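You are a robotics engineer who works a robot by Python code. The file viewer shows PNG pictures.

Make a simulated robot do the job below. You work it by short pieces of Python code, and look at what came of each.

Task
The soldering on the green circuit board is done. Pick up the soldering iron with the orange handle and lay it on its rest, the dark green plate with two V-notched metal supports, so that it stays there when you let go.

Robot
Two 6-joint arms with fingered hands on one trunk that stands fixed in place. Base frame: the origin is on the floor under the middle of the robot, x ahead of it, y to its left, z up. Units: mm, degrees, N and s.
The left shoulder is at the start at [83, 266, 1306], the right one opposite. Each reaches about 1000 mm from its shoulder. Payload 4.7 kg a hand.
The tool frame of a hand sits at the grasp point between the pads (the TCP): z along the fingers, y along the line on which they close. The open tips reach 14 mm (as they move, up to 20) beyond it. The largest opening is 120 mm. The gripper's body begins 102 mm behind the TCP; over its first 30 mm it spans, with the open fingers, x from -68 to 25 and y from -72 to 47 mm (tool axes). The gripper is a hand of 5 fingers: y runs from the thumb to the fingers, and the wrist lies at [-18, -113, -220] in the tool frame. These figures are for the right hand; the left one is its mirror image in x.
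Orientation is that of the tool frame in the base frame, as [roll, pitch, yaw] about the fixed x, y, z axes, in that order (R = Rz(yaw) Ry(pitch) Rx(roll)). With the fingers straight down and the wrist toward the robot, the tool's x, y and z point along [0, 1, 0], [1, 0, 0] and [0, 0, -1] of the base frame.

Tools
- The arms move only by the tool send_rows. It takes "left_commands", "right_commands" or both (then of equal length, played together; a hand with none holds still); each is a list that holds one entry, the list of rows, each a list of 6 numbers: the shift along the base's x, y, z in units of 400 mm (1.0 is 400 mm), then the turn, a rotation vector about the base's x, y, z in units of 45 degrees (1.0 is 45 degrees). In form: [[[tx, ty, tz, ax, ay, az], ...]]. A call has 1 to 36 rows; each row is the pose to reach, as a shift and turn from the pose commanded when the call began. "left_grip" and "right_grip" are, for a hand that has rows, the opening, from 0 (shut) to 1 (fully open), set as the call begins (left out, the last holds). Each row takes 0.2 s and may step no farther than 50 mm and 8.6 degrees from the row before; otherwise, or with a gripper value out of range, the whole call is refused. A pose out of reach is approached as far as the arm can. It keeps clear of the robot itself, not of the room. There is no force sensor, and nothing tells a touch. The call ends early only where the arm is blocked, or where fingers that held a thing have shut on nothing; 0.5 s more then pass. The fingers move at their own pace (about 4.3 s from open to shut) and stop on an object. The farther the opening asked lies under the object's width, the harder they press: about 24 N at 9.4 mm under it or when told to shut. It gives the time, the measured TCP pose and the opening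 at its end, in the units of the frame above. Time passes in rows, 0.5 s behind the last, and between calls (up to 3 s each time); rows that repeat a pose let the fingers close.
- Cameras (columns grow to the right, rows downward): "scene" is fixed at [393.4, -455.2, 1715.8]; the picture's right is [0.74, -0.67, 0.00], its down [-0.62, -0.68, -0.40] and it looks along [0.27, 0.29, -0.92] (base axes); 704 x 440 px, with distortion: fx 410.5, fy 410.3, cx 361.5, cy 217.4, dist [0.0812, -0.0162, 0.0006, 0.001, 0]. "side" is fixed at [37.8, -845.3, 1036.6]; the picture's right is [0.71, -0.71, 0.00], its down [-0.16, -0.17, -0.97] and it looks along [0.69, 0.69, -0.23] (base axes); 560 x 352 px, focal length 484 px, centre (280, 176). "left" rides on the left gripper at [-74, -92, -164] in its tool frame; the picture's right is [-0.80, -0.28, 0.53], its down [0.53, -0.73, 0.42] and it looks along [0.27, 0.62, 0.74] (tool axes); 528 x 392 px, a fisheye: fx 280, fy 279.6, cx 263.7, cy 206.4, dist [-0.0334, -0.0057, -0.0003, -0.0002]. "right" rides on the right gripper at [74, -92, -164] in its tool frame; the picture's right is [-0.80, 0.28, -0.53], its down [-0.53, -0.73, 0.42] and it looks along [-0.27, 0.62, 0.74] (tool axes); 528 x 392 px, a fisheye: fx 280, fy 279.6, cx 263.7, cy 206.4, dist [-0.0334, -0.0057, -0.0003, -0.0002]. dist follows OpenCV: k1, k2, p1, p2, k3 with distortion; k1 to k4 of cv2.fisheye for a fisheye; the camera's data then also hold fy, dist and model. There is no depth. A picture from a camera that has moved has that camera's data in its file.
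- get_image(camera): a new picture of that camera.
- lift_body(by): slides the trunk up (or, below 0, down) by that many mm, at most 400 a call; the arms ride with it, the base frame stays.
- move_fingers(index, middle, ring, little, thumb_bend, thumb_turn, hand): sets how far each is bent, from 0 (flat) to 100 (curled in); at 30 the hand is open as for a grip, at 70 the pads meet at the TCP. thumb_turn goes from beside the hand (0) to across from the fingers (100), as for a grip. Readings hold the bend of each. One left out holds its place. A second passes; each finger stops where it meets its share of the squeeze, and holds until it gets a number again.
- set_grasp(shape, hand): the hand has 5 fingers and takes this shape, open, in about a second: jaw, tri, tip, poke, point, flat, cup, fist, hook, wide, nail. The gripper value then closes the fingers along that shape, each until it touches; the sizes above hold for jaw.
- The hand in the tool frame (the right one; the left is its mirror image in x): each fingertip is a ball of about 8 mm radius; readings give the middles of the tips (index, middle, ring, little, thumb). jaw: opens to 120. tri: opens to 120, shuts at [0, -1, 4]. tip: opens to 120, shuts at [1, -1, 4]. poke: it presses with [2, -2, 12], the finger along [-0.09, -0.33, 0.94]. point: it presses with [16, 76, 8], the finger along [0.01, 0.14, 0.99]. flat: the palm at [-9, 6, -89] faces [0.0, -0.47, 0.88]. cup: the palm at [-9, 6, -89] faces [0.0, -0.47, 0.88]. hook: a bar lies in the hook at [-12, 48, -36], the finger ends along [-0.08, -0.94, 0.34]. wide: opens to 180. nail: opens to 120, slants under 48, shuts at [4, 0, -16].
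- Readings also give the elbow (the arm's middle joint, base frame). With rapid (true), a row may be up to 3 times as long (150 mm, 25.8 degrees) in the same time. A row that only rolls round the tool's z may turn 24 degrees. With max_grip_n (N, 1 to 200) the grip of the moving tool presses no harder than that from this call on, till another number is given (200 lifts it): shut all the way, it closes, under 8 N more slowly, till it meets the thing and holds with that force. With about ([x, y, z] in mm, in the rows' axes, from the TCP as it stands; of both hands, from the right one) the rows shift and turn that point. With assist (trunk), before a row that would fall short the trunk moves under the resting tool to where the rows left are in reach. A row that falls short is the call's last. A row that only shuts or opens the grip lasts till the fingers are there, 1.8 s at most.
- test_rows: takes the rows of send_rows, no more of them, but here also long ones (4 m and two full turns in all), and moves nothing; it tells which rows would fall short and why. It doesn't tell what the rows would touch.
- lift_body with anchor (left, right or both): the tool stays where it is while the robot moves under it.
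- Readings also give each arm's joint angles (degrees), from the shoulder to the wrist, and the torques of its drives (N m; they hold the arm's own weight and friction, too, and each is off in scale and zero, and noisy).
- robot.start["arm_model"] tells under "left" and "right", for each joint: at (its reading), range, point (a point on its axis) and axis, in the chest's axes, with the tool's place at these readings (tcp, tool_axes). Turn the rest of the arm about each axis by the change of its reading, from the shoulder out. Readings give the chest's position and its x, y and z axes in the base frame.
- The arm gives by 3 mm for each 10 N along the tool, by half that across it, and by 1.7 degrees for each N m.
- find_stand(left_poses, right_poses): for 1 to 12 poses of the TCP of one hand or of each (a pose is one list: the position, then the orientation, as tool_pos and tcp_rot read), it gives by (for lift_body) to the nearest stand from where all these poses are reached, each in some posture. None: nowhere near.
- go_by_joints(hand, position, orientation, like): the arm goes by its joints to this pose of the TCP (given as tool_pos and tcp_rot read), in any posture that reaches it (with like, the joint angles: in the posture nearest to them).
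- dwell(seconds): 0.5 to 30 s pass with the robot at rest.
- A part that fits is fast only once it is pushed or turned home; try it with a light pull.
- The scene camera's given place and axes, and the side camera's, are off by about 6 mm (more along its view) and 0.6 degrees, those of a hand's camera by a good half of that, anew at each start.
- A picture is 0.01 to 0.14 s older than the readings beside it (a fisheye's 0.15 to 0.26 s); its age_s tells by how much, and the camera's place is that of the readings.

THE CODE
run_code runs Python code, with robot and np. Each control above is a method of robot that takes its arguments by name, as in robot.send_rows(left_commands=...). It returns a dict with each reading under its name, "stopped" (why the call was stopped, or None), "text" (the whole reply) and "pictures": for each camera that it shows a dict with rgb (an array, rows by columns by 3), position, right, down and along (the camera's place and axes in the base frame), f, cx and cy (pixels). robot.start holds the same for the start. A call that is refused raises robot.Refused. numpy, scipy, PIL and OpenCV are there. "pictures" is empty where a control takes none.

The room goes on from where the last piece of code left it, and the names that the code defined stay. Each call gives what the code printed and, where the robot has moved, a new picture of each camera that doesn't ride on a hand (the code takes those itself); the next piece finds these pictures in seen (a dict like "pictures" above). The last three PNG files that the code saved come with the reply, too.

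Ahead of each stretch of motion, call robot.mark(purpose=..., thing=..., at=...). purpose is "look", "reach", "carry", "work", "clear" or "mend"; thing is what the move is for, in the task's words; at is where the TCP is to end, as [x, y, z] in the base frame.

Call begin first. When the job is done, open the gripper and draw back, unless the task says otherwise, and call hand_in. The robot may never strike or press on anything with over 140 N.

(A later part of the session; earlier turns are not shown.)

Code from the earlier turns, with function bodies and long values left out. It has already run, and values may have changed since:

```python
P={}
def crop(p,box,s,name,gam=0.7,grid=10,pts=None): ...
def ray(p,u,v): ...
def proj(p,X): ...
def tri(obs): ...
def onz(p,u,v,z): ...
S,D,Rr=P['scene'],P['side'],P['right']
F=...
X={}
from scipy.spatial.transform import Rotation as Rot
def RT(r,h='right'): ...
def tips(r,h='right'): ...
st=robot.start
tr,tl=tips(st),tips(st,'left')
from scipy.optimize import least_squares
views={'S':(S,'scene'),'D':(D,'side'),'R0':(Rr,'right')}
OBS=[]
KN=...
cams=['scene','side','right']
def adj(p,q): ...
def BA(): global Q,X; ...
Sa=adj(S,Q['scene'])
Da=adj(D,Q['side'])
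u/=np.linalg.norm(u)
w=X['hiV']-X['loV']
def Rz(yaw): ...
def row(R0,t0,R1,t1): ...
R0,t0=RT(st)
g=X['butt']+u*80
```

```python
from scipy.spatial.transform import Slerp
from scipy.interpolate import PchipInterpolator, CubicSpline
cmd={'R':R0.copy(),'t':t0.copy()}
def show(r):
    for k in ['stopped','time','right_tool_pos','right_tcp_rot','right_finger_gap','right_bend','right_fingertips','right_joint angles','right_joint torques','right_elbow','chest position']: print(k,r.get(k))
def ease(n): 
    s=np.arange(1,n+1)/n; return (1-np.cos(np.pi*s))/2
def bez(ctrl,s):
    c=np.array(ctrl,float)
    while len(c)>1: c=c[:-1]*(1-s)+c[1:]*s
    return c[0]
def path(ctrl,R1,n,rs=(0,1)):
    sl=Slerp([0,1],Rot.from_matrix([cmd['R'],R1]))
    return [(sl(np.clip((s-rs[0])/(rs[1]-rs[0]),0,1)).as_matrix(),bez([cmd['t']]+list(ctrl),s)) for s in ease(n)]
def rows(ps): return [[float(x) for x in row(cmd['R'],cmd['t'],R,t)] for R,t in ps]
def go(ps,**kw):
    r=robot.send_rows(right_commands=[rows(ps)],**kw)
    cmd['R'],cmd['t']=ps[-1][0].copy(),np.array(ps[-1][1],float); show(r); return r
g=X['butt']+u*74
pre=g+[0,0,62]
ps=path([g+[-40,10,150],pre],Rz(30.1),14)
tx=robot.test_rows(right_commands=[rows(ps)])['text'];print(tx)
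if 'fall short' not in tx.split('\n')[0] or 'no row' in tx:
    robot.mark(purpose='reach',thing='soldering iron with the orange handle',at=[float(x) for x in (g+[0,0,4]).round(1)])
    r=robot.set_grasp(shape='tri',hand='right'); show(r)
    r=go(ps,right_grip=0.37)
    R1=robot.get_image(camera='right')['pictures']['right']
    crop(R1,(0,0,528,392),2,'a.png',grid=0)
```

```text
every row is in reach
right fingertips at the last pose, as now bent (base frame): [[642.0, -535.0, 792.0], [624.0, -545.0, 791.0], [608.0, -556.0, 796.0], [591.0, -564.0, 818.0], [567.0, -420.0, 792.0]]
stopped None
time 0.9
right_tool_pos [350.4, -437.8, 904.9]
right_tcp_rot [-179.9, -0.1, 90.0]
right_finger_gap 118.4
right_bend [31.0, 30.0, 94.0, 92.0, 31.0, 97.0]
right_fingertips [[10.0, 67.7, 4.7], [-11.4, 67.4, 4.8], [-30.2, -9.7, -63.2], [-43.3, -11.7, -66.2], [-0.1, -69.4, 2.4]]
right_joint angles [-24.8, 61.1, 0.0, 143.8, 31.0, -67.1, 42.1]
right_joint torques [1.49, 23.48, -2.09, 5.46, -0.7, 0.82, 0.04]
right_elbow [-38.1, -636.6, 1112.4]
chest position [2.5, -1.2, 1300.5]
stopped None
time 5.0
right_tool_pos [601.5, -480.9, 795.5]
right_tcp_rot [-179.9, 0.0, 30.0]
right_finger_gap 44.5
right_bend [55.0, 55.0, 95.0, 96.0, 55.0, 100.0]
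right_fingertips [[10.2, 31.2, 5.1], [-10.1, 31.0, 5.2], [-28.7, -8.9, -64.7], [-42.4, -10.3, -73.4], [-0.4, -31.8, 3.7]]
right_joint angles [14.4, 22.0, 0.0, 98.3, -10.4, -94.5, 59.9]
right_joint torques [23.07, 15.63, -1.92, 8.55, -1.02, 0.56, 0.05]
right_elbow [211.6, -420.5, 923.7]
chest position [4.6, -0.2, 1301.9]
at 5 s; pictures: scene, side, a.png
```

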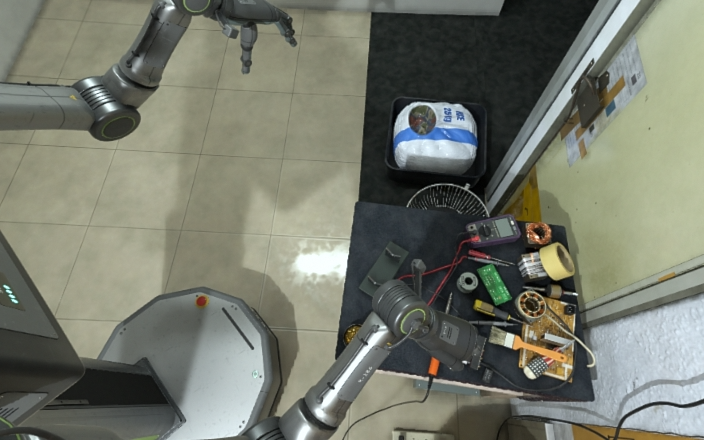

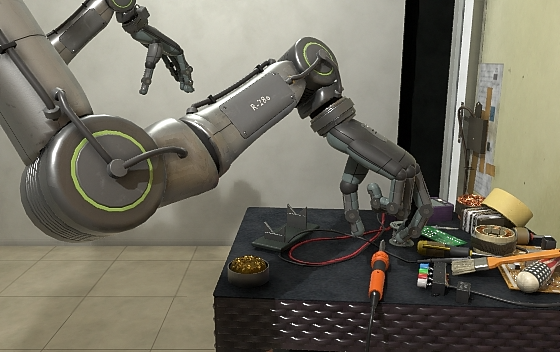

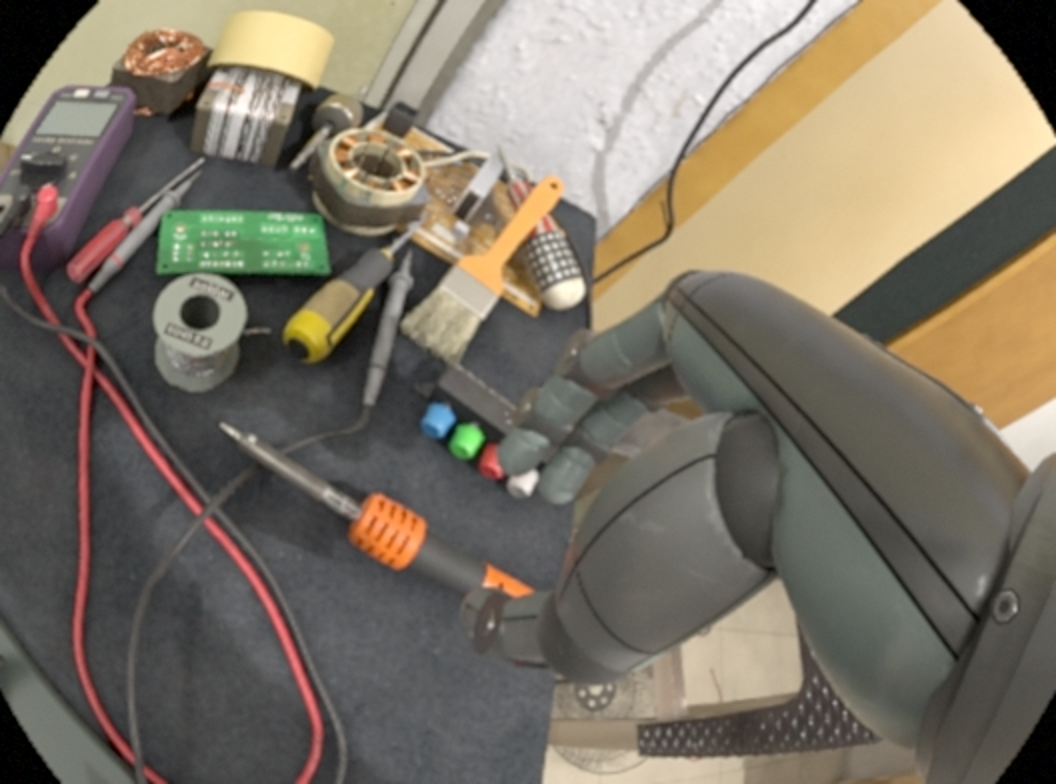

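```python
r1=r
D1=seen['side'];S1=seen['scene']
R1a=adj(R1,Q['right'])
crop(R1,(100,185,300,335),6,'a.png',pts=proj(R1a,[X['butt']+u*s for s in range(0,200,10)]+[X['dot'],X['probe']]+list(tips(r1))))
crop(D1,(330,170,450,310),8,'b.png',pts=proj(Da,tips(r1)))
crop(S,(450,245,530,375),8,'c.png')
```

```text
at 5 s; pictures: a.png, b.png, c.png
```

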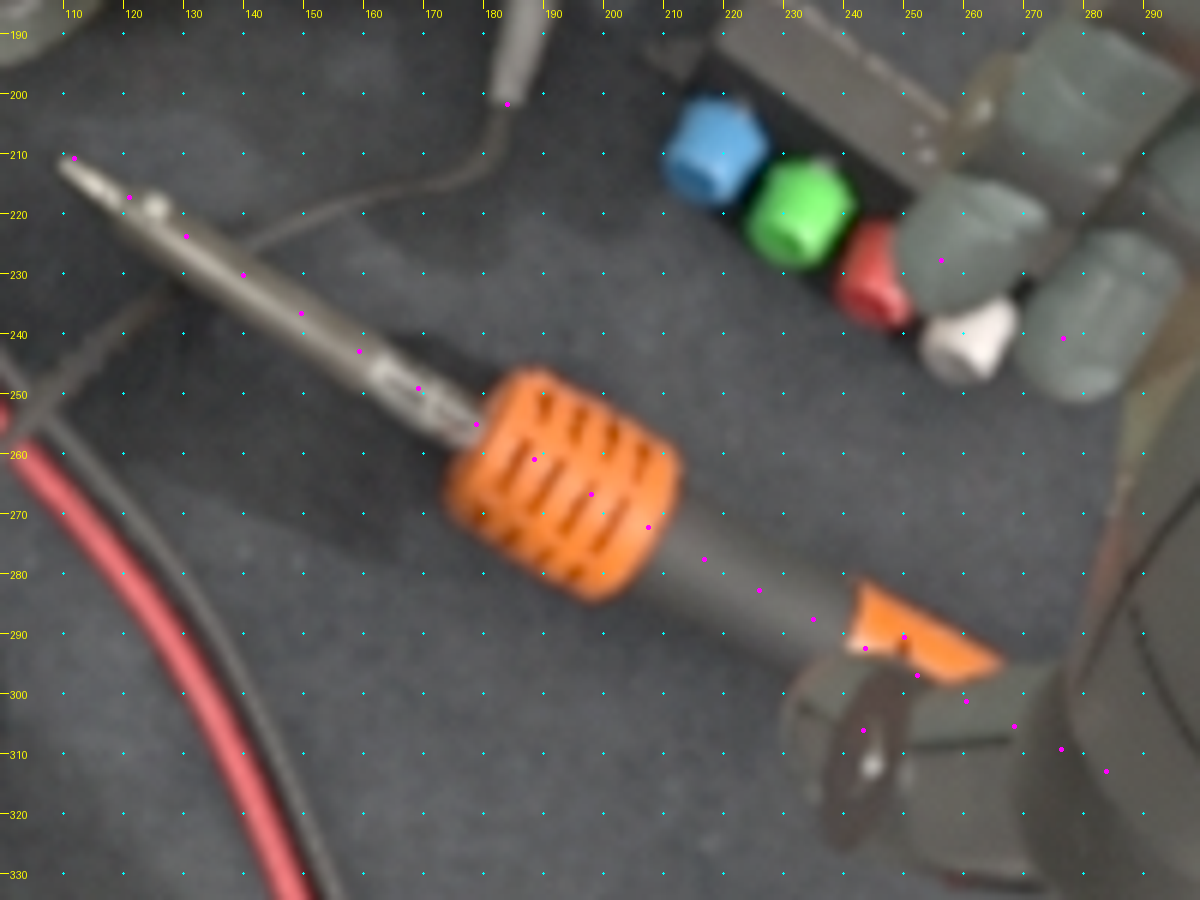

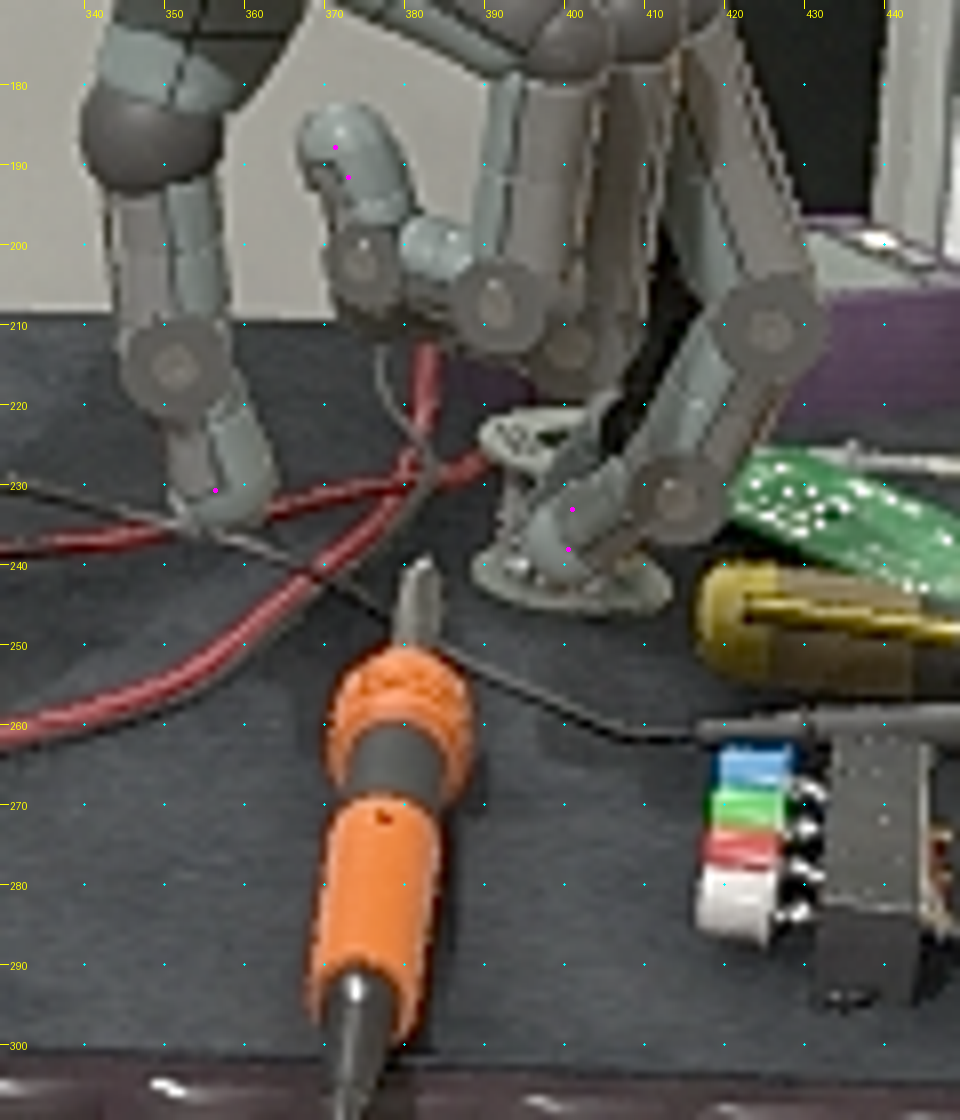

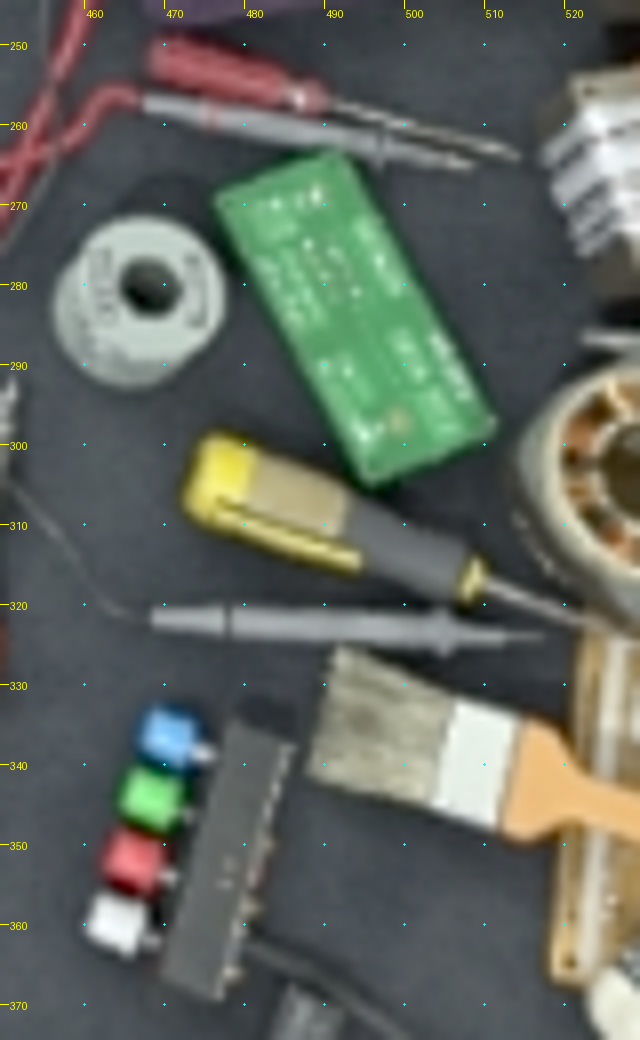

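```python
views['R1']=(R1,'right')
OBS+=[('R1','tip',(109.7,211.3),0.8),('R1','dot',(250,292.3),0.7),('R1','probe',(184,201.7),0.6),
 ('R1','blue',(218.5,209.5),0.7),('S','blue',(470.6,336.4),0.5),('R1','green',(232.8,220),0.7),('S','green',(468.4,344.1),0.5),
 ('R1','white',(261,240.7),1),('S','white',(464.1,359.8),0.5),('D','white',(421.6,282.5),0.7),
 ('R1','collar',(193.2,265),0.8),('S','collar',(442.6,327.2),0.5),('R0','collar',(268.5,163.8),0.8),('D','collar',(379.5,261),1)]
t1=tips(r1)
KN+=[('R1',t1[0],(258,226.5),2),('R1',t1[1],(278.3,241.5),2),('D',t1[1],(400.7,236.5),1),('D',t1[4],(357.5,229.8),1)]
BA()
Sa=adj(S,Q['scene']);Da=adj(D,Q['side']);R1a=adj(R1,Q['right'])
u=(X['tip']-X['butt']);print(np.linalg.norm(u),np.degrees(np.arctan2(u[1],u[0])));u/=np.linalg.norm(u)
lat=np.cross(u,[0,0,1]);lat/=np.linalg.norm(lat)
def sl(Y): return np.round([(Y-X['butt'])@u,(Y-X['butt'])@lat,Y[2]],1)
for k in ['dot','collar','blue','green','white']: print(k,sl(X[k]))
def onplane(p,uv,Y,n):
    o,d=ray(p,*uv); return o+d*((Y-o)@n)/(d@n)
print('white left edge, top',sl(onplane(Da,(416.6,283),X['white'],u)),sl(onplane(Da,(421,277.7),X['white'],u)))
Rt,tt=RT(r1)
for n,uv in [('tip',(400.7,236.5)),('tip bottom',(400.7,242)),('DIP',(414,231.7)),('DIP out',(420,232)),('DIP bot',(414,237.5)),('PIP',(425.5,210.5)),('PIP out',(432.3,210.5))]:
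    Y=onplane(Da,uv,t1[1]-Rt[:,0]*(0 if 'tip' in n else 7),Rt[:,0]); print(n,((Y-tt)@Rt).round(1))
print('table', [onplane(Da,uv,X['butt'],u).round(1) for uv in [(367.5,295),(382,295)]])
print(sl(tt),cmd['t'])
```

```text
blue [ 664.1 -521.6  731.4] [1.1 1.5 2.6]
butt [ 540.1 -517.9  728.3] [2.1 1.4 2.1]
collar [ 630.4 -465.1  733.3] [1.  0.9 1.6]
dot [ 582.2 -493.6  740.6] [1.  0.9 1.1]
green [ 647.9 -529.6  730.8] [1.1 1.5 2.5]
hiL [ 655.2 -243.9  772.6] [1.4 1.3 1.4]
hiR [ 665.2 -282.3  772.8] [1.4 1.2 1.4]
hiV [ 658.3 -263.1  755.4] [1.5 1.3 1.5]
loL [ 577.1 -264.5  761.9] [1.3 1.2 1.3]
loR [ 587.3 -303.1  761.9] [1.3 1.1 1.3]
loV [ 580.1 -285.   744.6] [1.4 1.2 1.4]
pFR [ 703.1 -281.7  728. ] [1.7 1.5 1.8]
pNL [ 546.1 -263.5  731.1] [1.3 1.3 1.4]
pNR [ 560.8 -320.5  731.3] [1.2 1.1 1.4]
probe [ 688.  -496.1  724.6] [1.1 0.9 1.4]
tabFL [698.3 -81.8 719.1] [3.5 3.4 3.5]
tabNL [ 398.1 -352.4  721.7] [1.6 1.6 2.3]
tip [ 705.4 -421.8  735.7] [1.5 1.1 2.3]
white [ 614.9 -545.6  730.2] [1.1 1.  1.4]
{'scene': array([-2.08, -1.  , -2.92,  0.05, -0.36, -0.36]), 'side': array([-0.28,  0.36, -1.54, -0.28,  0.05,  0.22]), 'right': array([ 1.78, -1.28,  1.52,  0.07,  0.15,  0.17])} 16.792951771526404
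191.35872915628985 30.187017888427658
dot [4.900e+01 2.000e-01 7.406e+02]
collar [ 1.048e+02 -2.000e-01  7.333e+02]
blue [105.4  65.5 731.4]
green [ 87.3  64.3 730.8]
white [ 50.8  61.6 730.2]
white left edge, top [ 50.8  54.8 728.6] [ 50.8  60.2 737.4]
tip [-10.1  30.7   3.9]
tip bottom [-10.1  31.1  12.1]
DIP [-17.1  48.   -7.4]
DIP out [-17.1  55.9  -7.7]
DIP bot [-17.1  48.5   1.1]
PIP [-17.1  61.1 -39.1]
PIP out [-17.1  69.9 -39.8]
table [array([ 535.7, -510.2,  727.5]), array([ 545.1, -526.6,  730. ])]
[ 74.2  -1.1 795.5] [ 603.8153979  -481.58055549  795.0028299 ]
at 5 s; pictures: none, as the robot has not moved
```

```python
cmd['t']=tt.copy()
g=X['butt']+u*72.5-lat*0.7; g[2]=734.8; print(g)
robot.mark(purpose='reach',thing='soldering iron with the orange handle',at=[float(x) for x in g.round(1)])
r=go(path([g],cmd['R'],7),right_grip=0.275); r2=r
R2=robot.get_image(camera='right')['pictures']['right'];D2=robot.get_image(camera='side')['pictures']['side']
crop(R2,(0,100,400,340),3,'a.png',grid=20,pts=proj(adj(R2,Q['right']),[X['butt']+u*s for s in range(0,200,10)]+list(tips(r2))))
crop(D2,(330,210,450,320),8,'b.png',pts=proj(Da,tips(r2)))
```

```text
[ 602.35337392 -480.88315197  734.8       ]
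stopped None
time 6.8
right_tool_pos [602.7, -480.2, 734.2]
right_tcp_rot [-179.9, 0.1, 30.0]
right_finger_gap 33.7
right_bend [59.0, 59.0, 95.0, 96.0, 58.0, 100.0]
right_fingertips [[10.2, 24.7, 5.0], [-9.3, 25.0, 5.1], [-28.2, -9.1, -66.9], [-42.4, -10.3, -73.4], [-0.2, -25.7, 3.0]]
right_joint angles [13.0, 19.2, 0.0, 90.2, -13.2, -85.2, 61.7]
right_joint torques [21.86, 15.84, -1.88, 8.59, -0.99, 0.56, 0.09]
right_elbow [204.6, -400.5, 917.1]
chest position [4.6, -0.1, 1302.0]
at 7 s; pictures: scene, side, a.png, b.png
```

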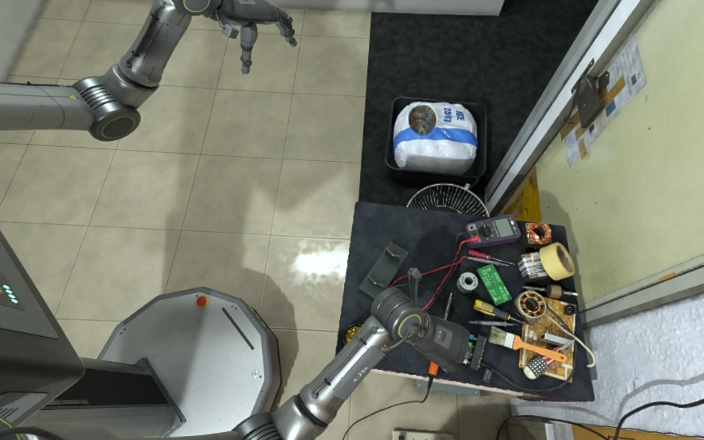

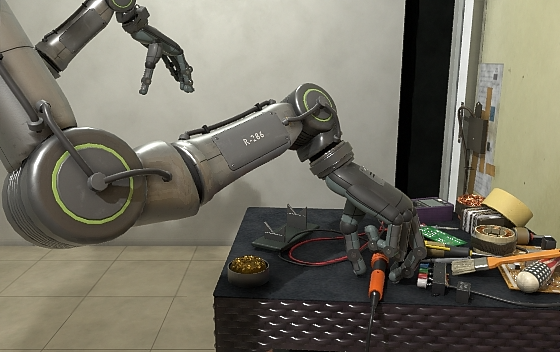

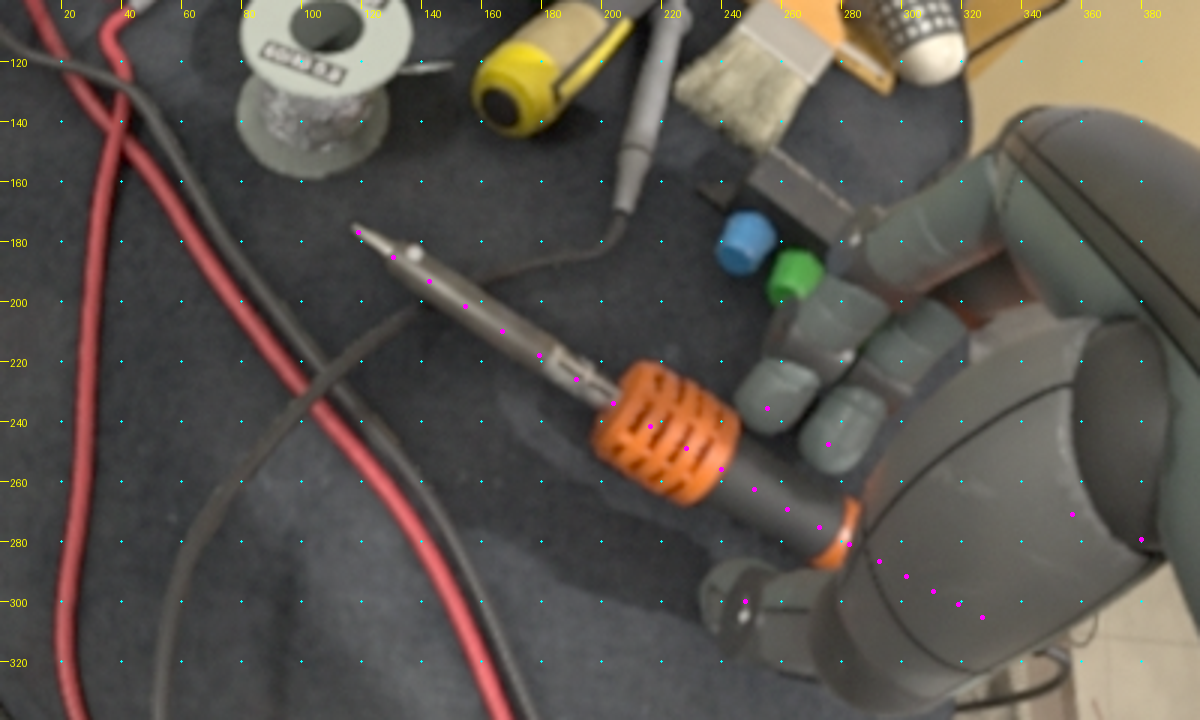

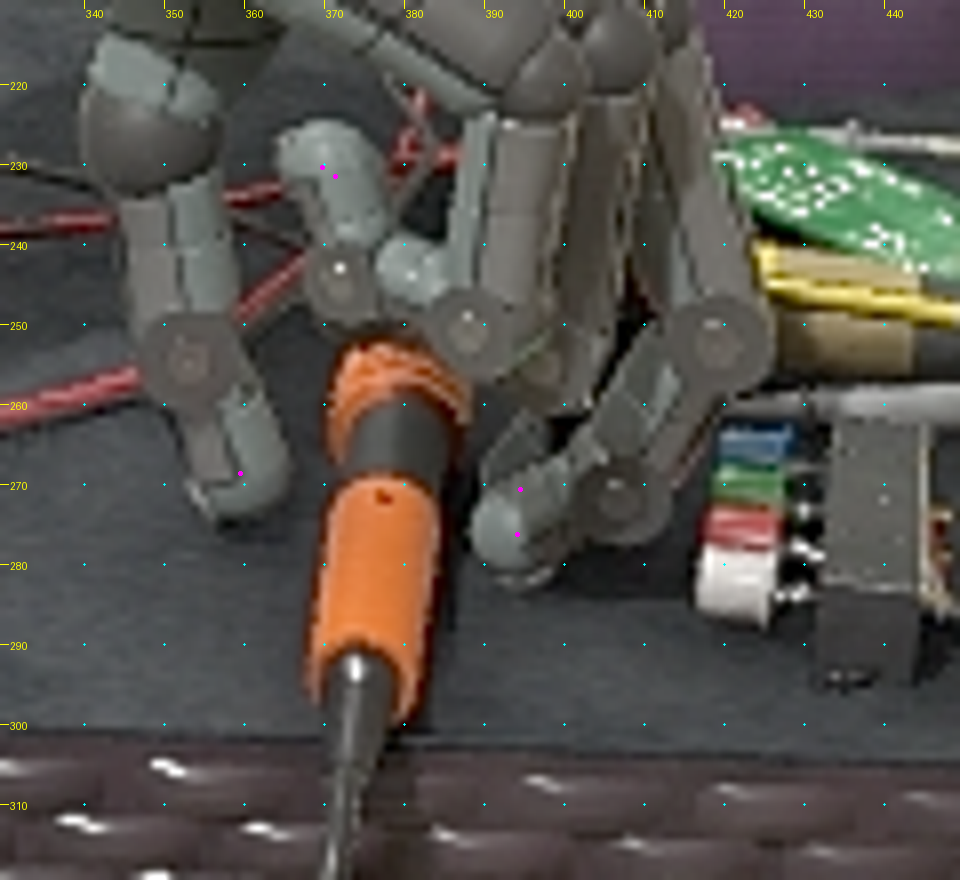

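```python
r=go([(cmd['R'],cmd['t'])],right_grip=0.0,max_grip_n=18); r3=r
R3=robot.get_image(camera='right')['pictures']['right'];D3=robot.get_image(camera='side')['pictures']['side']
crop(R3,(100,160,320,330),5,'a.png',grid=10,pts=proj(adj(R3,Q['right']),[X['butt']+u*s for s in range(0,200,10)]+list(tips(r3))))
crop(D3,(330,210,450,320),8,'b.png',pts=proj(Da,tips(r3)))
```

```text
stopped None
time 8.8
right_tool_pos [602.5, -480.5, 734.3]
right_tcp_rot [-179.9, 0.1, 30.0]
right_finger_gap 11.8
right_bend [67.0, 67.0, 100.0, 100.0, 64.0, 100.0]
right_fingertips [[10.7, 11.6, 5.5], [-9.9, 13.5, 4.9], [-28.6, -8.8, -73.7], [-42.4, -8.5, -80.5], [0.5, -17.5, 2.4]]
right_joint angles [12.9, 19.2, 0.0, 90.3, -13.2, -85.1, 61.7]
right_joint torques [22.59, 15.18, -2.03, 8.43, -0.88, 0.55, 0.07]
right_elbow [204.6, -400.5, 917.1]
chest position [4.5, -0.1, 1301.9]
at 9 s; pictures: scene, side, a.png, b.png
```

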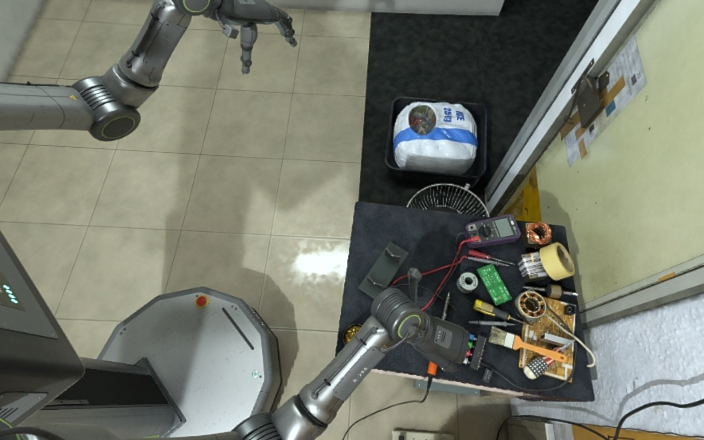

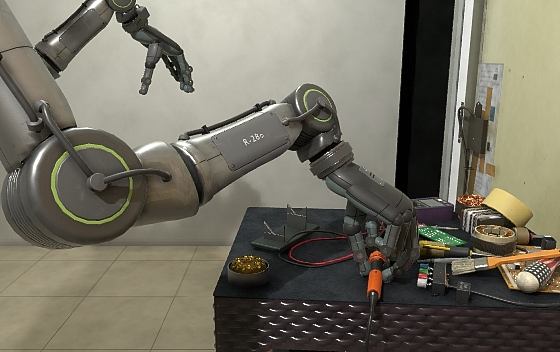

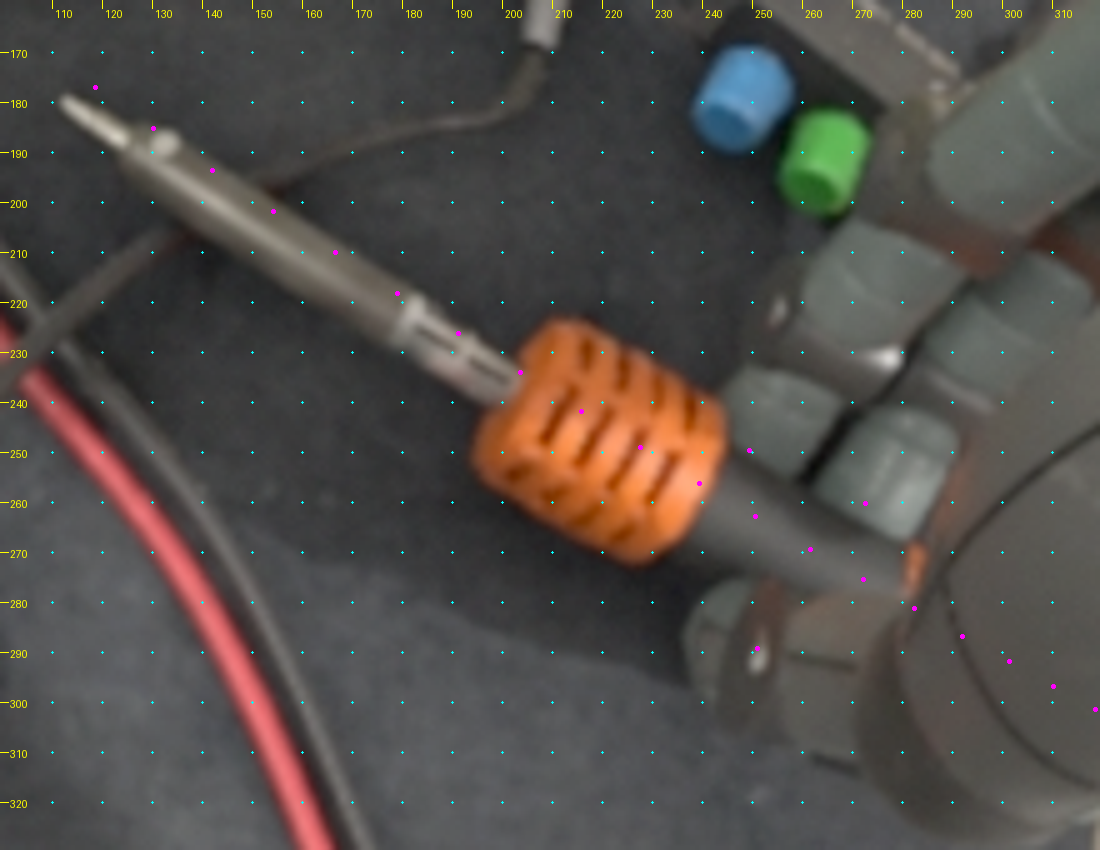

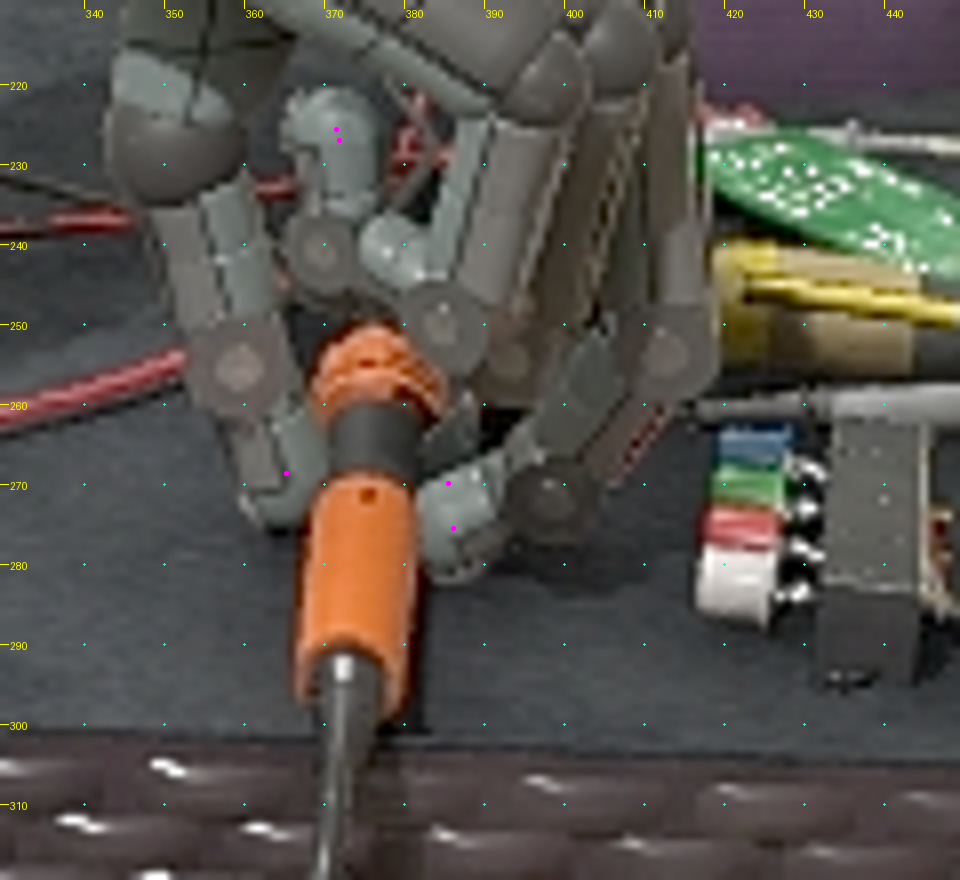

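```python
w=X['hiV']-X['loV']; wh=np.array([w[0],w[1],0]);L=np.linalg.norm(wh);wh/=L; wl=np.cross(wh,[0,0,1]); yawR=np.degrees(np.arctan2(wh[1],wh[0]))
fin=X['loV']+wh*26.5+wl*2.5; fin[2]=761
hov=fin+[0,0,32]
ps=path([cmd['t']+[0,0,75],cmd['t']+[0,15,105],hov+[0,-25,48],hov],Rz(yawR-0.8),18,rs=(0.2,0.95))
print(np.array([p[1] for p in ps]).round(0))
tx=robot.test_rows(right_commands=[rows(ps)])['text'];print(tx)
if tx.startswith('every row'):
    robot.mark(purpose='carry',thing='soldering iron onto its rest',at=[float(x) for x in fin.round(1)])
    r=go(ps); r4=r
    R4=robot.get_image(camera='right')['pictures']['right'];D4=robot.get_image(camera='side')['pictures']['side'];S4=robot.get_image(camera='scene')['pictures']['scene']
    keys=['hiV','hiL','hiR','loV','loL','loR','pFR','pNL','pNR']
    crop(R4,(80,140,330,370),5,'a.png',grid=10,pts=proj(adj(R4,Q['right']),[X[k] for k in keys]))
    crop(D4,(215,160,345,290),8,'b.png',pts=proj(Da,tips(r4)))
    crop(S4,(320,210,450,400),6,'c.png')
```

```text
[[ 602. -481.  737.]
 [ 602. -481.  744.]
 [ 602. -480.  754.]
 [ 602. -479.  766.]
 [ 602. -475.  780.]
 [ 603. -469.  794.]
 [ 603. -457.  806.]
 [ 603. -441.  816.]
 [ 604. -419.  823.]
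 [ 604. -393.  827.]
 [ 605. -366.  827.]
 [ 605. -340.  824.]
 [ 606. -318.  818.]
 [ 606. -301.  812.]
 [ 606. -290.  805.]
 [ 606. -284.  799.]
 [ 606. -281.  794.]
 [ 606. -280.  793.]]
every row is in reach
right fingertips at the last pose, as now bent (base frame): [[620.0, -288.0, 788.0], [600.0, -295.0, 788.0], [576.0, -278.0, 867.0], [563.0, -282.0, 874.0], [602.0, -262.0, 790.0]]
stopped None
time 13.3
right_tool_pos [606.4, -279.2, 793.5]
right_tcp_rot [-179.9, 0.4, 15.1]
right_finger_gap 11.6
right_bend [68.0, 67.0, 100.0, 100.0, 64.0, 100.0]
right_fingertips [[10.7, 11.6, 5.5], [-9.9, 13.5, 4.9], [-29.6, -6.4, -76.8], [-44.6, -6.7, -83.8], [0.5, -17.5, 2.4]]
right_joint angles [20.8, -6.1, 0.0, 94.0, -42.9, -103.8, 68.3]
right_joint torques [27.29, -0.71, -2.17, 8.16, -0.96, 0.57, 0.16]
right_elbow [248.7, -209.9, 913.5]
chest position [6.1, -0.3, 1300.4]
at 13 s; pictures: scene, side, a.png, b.png, c.png
```

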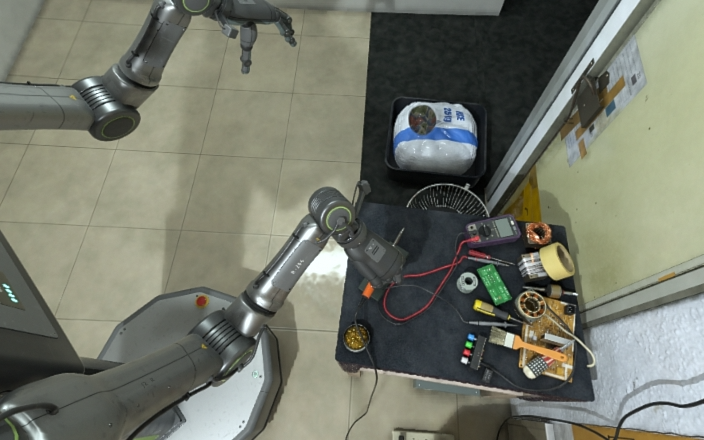

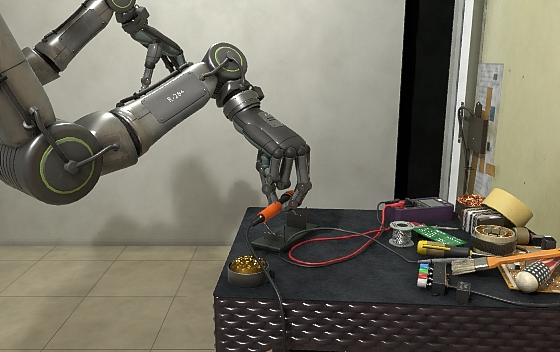

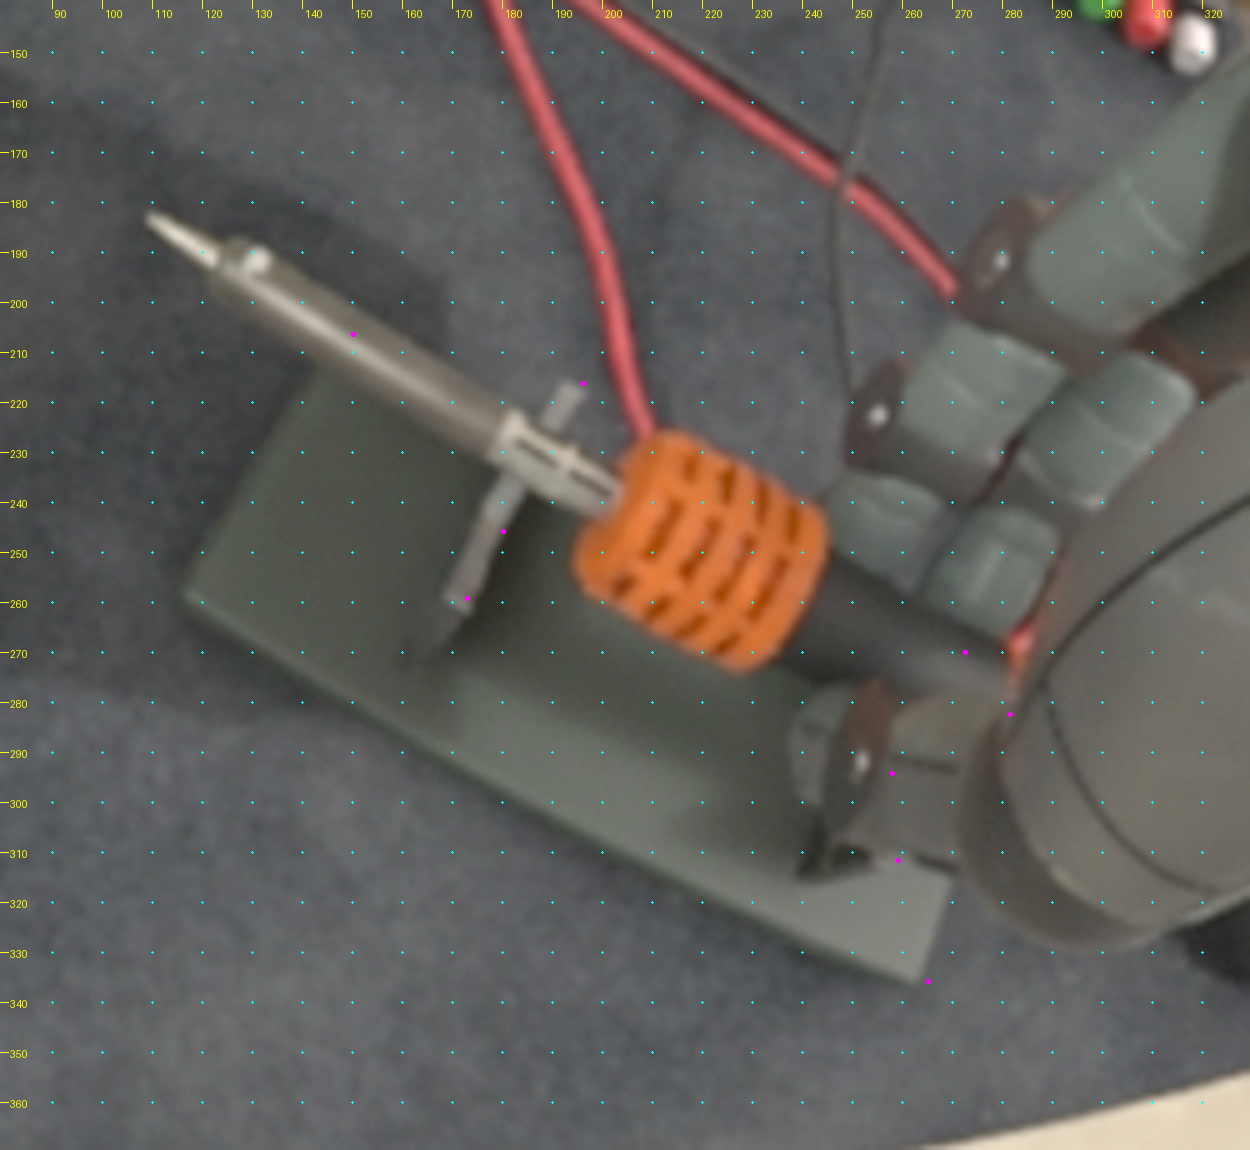

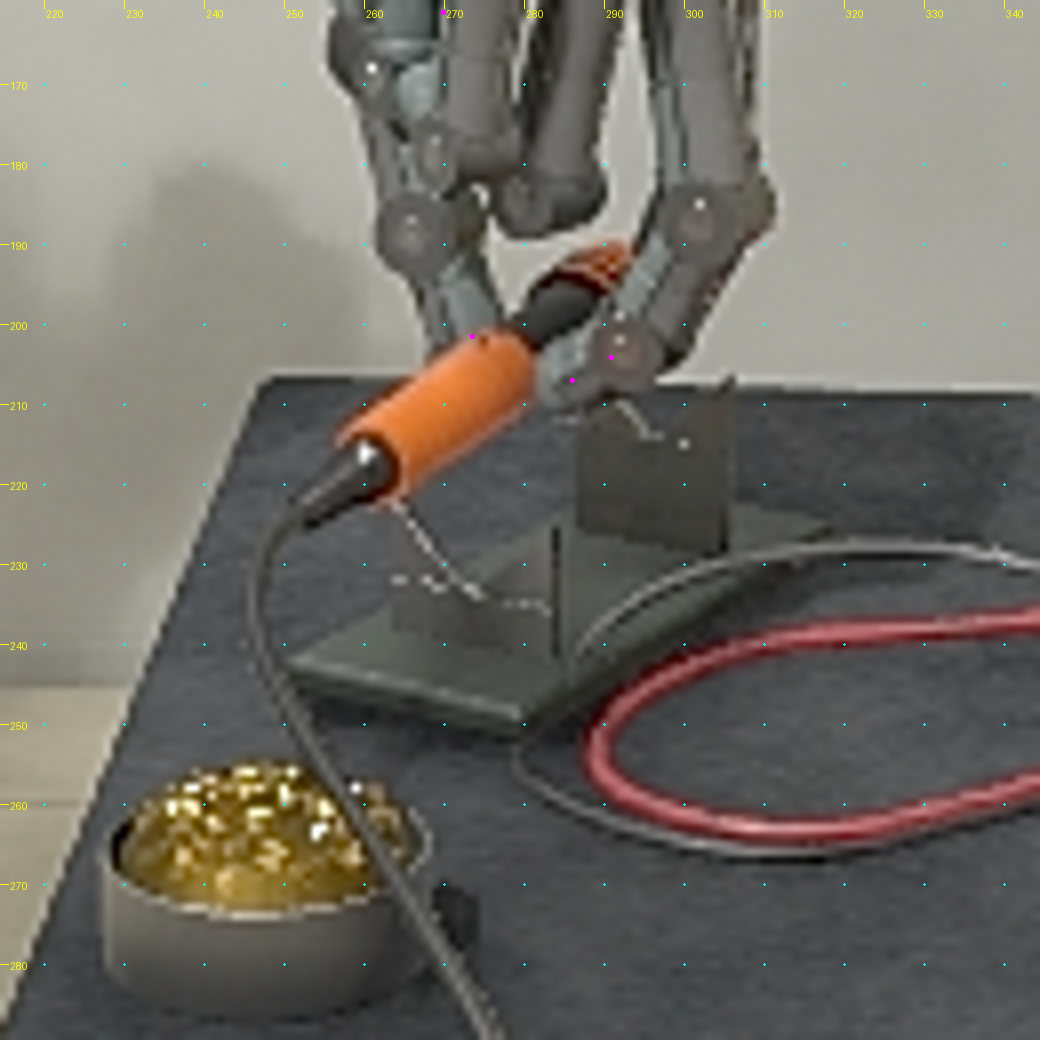

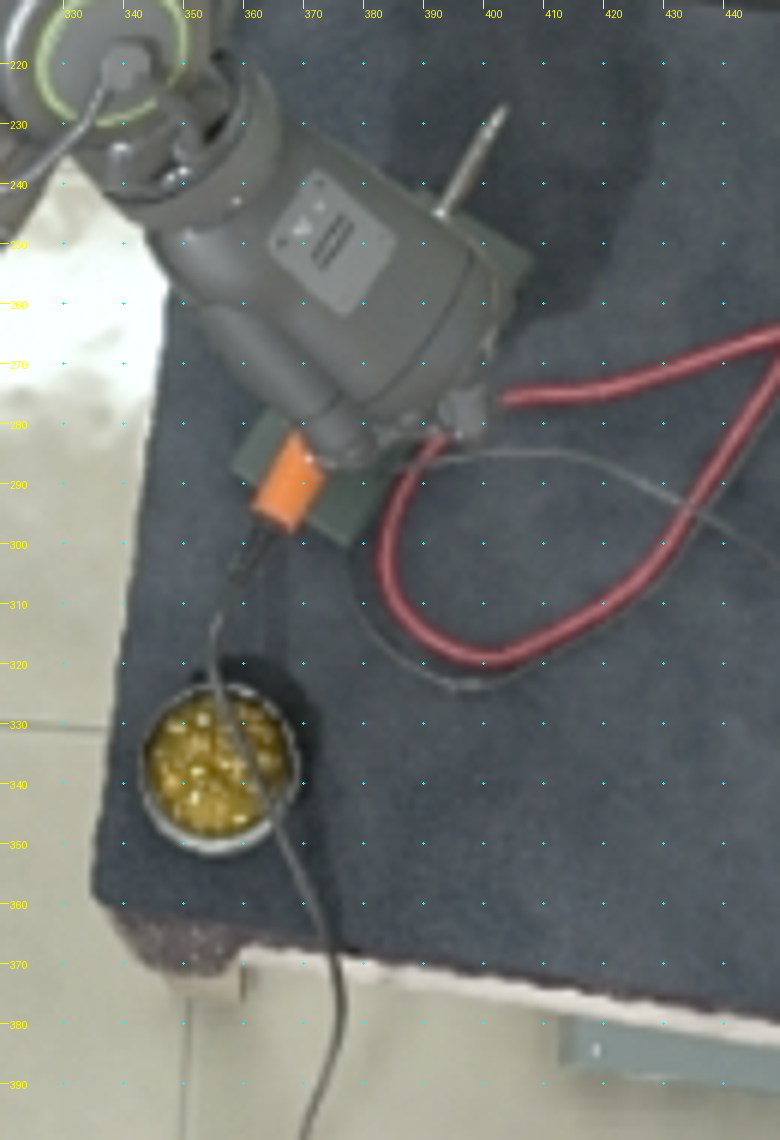

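```python
views['R4']=(R4,'right');views['R2']=(R2,'right')
OBS+=[('R4','hiR',(194,216.5),0.7),('R4','hiL',(170.8,260.3),0.7),('R4','pNL',(263,335.7),0.8),
('R2','tip',(117,175),0.8),('R2','blue',(248.3,180),0.7),('R2','probe',(207.5,169.5),0.8),('R2','collar',(221.5,243.7),0.8),
('R4','tip4',(109.3,182.8),0.7),('S','tip4',(403.7,226.7),0.8),('S','butt4',(364.8,296.3),0.6),('D','butt4',(260.8,217.3),0.7),
('R4','collar4',(219.7,249.7),0.8),('D','collar4',(289.3,198),1.5),('R4','pFL',(116,259),0.8),('S','pFL',(389.7,240.3),0.7)]
t4=tips(r4)
KN+=[('D',t4[1],(285.8,206.3),1)]
BA()
Sa=adj(S,Q['scene']);Da=adj(D,Q['side']);R4a=adj(R4,Q['right'])
w=X['hiV']-X['loV']; wh=np.array([w[0],w[1],0]);L=np.linalg.norm(wh);wh/=L; wl=np.cross(wh,[0,0,1]); yawR=np.degrees(np.arctan2(wh[1],wh[0]))
def rf(Y): return np.round([(Y-X['loV'])@wh,(Y-X['loV'])@wl,Y[2]],1)
np.set_printoptions(suppress=True)
for k in ['loV','loL','loR','hiV','hiL','hiR','butt4','collar4','tip4']: print(k,rf(X[k]))
u4=X['tip4']-X['butt4'];print(np.linalg.norm(u4));u4/=np.linalg.norm(u4);print('yaw',np.degrees(np.arctan2(u4[1],u4[0])),yawR,'pitch',np.degrees(np.arcsin(u4[2])))
print([rf(t) for t in t4],rf(np.array(r4['right_tool_pos'])))
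```

```text
blue [ 665.  -521.7  730.6] [0.9 1.4 2. ]
butt [ 540.6 -518.   727.9] [2.  1.4 2.1]
butt4 [ 535.7 -300.8  786.9] [1.4 1.5 1.5]
collar [ 631.2 -465.1  732.8] [0.9 0.9 1.4]
collar4 [ 636.8 -266.1  790.5] [1.  1.6 2.5]
dot [ 582.6 -493.7  740.4] [0.9 0.9 1.1]
green [ 648.4 -529.6  730.7] [1.  1.5 2.5]
hiL [ 655.8 -243.1  771.7] [0.9 0.9 1.1]
hiR [ 666.1 -281.7  772. ] [0.9 0.9 1.1]
hiV [ 659.  -262.7  754.7] [1.4 1.2 1.4]
loL [ 577.6 -264.   761.2] [1.2 1.1 1.2]
loR [ 587.9 -302.7  761.3] [1.2 1.  1.2]
loV [ 580.7 -284.7  743.8] [1.3 1.2 1.3]
pFL [ 689.4 -225.3  725. ] [1.3 1.3 4.5]
pFR [ 703.9 -281.3  727.2] [1.6 1.4 1.7]
pNL [ 547.  -263.   730.1] [1. 1. 1.]
pNR [ 561.5 -320.1  730.5] [1.1 1.  1.2]
probe [ 688.8 -496.2  724.3] [0.9 0.8 1.2]
tabFL [699.2 -80.9 718.1] [3.5 3.3 3.4]
tabNL [ 398.4 -352.3  721.1] [1.6 1.6 2.2]
tip [ 705.9 -421.8  735.3] [1.4 1.  2.1]
tip4 [ 718.5 -238.6  796. ] [1.6 1.5 3.4]
white [ 615.5 -545.7  729.9] [1.1 1.  1.3]
{'scene': array([-2.37, -1.63, -3.29,  0.04, -0.33, -0.39]), 'side': array([-0.29, -0.18, -1.89, -0.34,  0.05,  0.16]), 'right': array([ 2.04, -1.33,  1.41,  0.07,  0.11,  0.14])} 19.854377256220594
loV [  0.    0.  743.8]
loL [  2.7 -20.7 761.2]
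loR [  2.1  19.3 761.3]
hiV [ 81.4   0.  754.7]
hiL [ 83.6 -19.7 771.7]
hiR [ 83.1  20.2 772. ]
butt4 [-47.6   3.4 786.9]
collar4 [ 59.1  -2.7 790.5]
tip4 [145.2  -7.1 796. ]
193.3046281049539
yaw 18.799798479852 15.677700219276666 pitch 2.681759056082885
[array([ 36.8,  13.4, 787.9]), array([ 16.2,  15.1, 788.6]), array([ -2.7,  -4.9, 870.5]), array([-17.7,  -5.3, 877.6]), array([ 26.9, -15.8, 791.1])] [ 26.3   1.7 793.5]
at 13 s; pictures: none, as the robot has not moved
```

```python
dR=(Rot.from_rotvec(-wl*np.radians(1.0))*Rot.from_rotvec([0,0,np.radians(-3.5)])).as_matrix()
d=wh*3+wl*0.3
tgt=cmd['t']+d+[0,0,-31.5]
robot.mark(purpose='carry',thing='soldering iron onto its rest',at=[float(x) for x in tgt.round(1)])
r=go(path([cmd['t']+d+[0,0,-14],tgt],dR@cmd['R'],7,rs=(0,0.6))); r5=r
R5=robot.get_image(camera='right')['pictures']['right'];D5=robot.get_image(camera='side')['pictures']['side'];S5=robot.get_image(camera='scene')['pictures']['scene']
crop(R5,(80,140,330,370),5,'a.png',grid=10,pts=proj(adj(R5,Q['right']),[X[k] for k in keys]))
crop(D5,(235,185,325,265),12,'b.png')
crop(S5,(320,210,450,400),6,'c.png')
```

```text
stopped None
time 15.1
right_tool_pos [609.2, -279.0, 762.6]
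right_tcp_rot [179.6, 1.1, 11.3]
right_finger_gap 11.6
right_bend [68.0, 67.0, 100.0, 100.0, 64.0, 100.0]
right_fingertips [[10.7, 11.6, 5.5], [-9.9, 13.5, 4.9], [-29.6, -6.4, -76.8], [-44.6, -6.7, -83.8], [0.5, -17.5, 2.4]]
right_joint angles [21.4, -6.0, 0.0, 87.3, -43.0, -102.1, 75.1]
right_joint torques [26.31, -1.55, -2.06, 8.08, -1.05, 0.38, 0.15]
right_elbow [251.9, -208.8, 917.5]
chest position [6.0, -0.1, 1300.5]
at 15 s; pictures: scene, side, a.png, b.png, c.png
```

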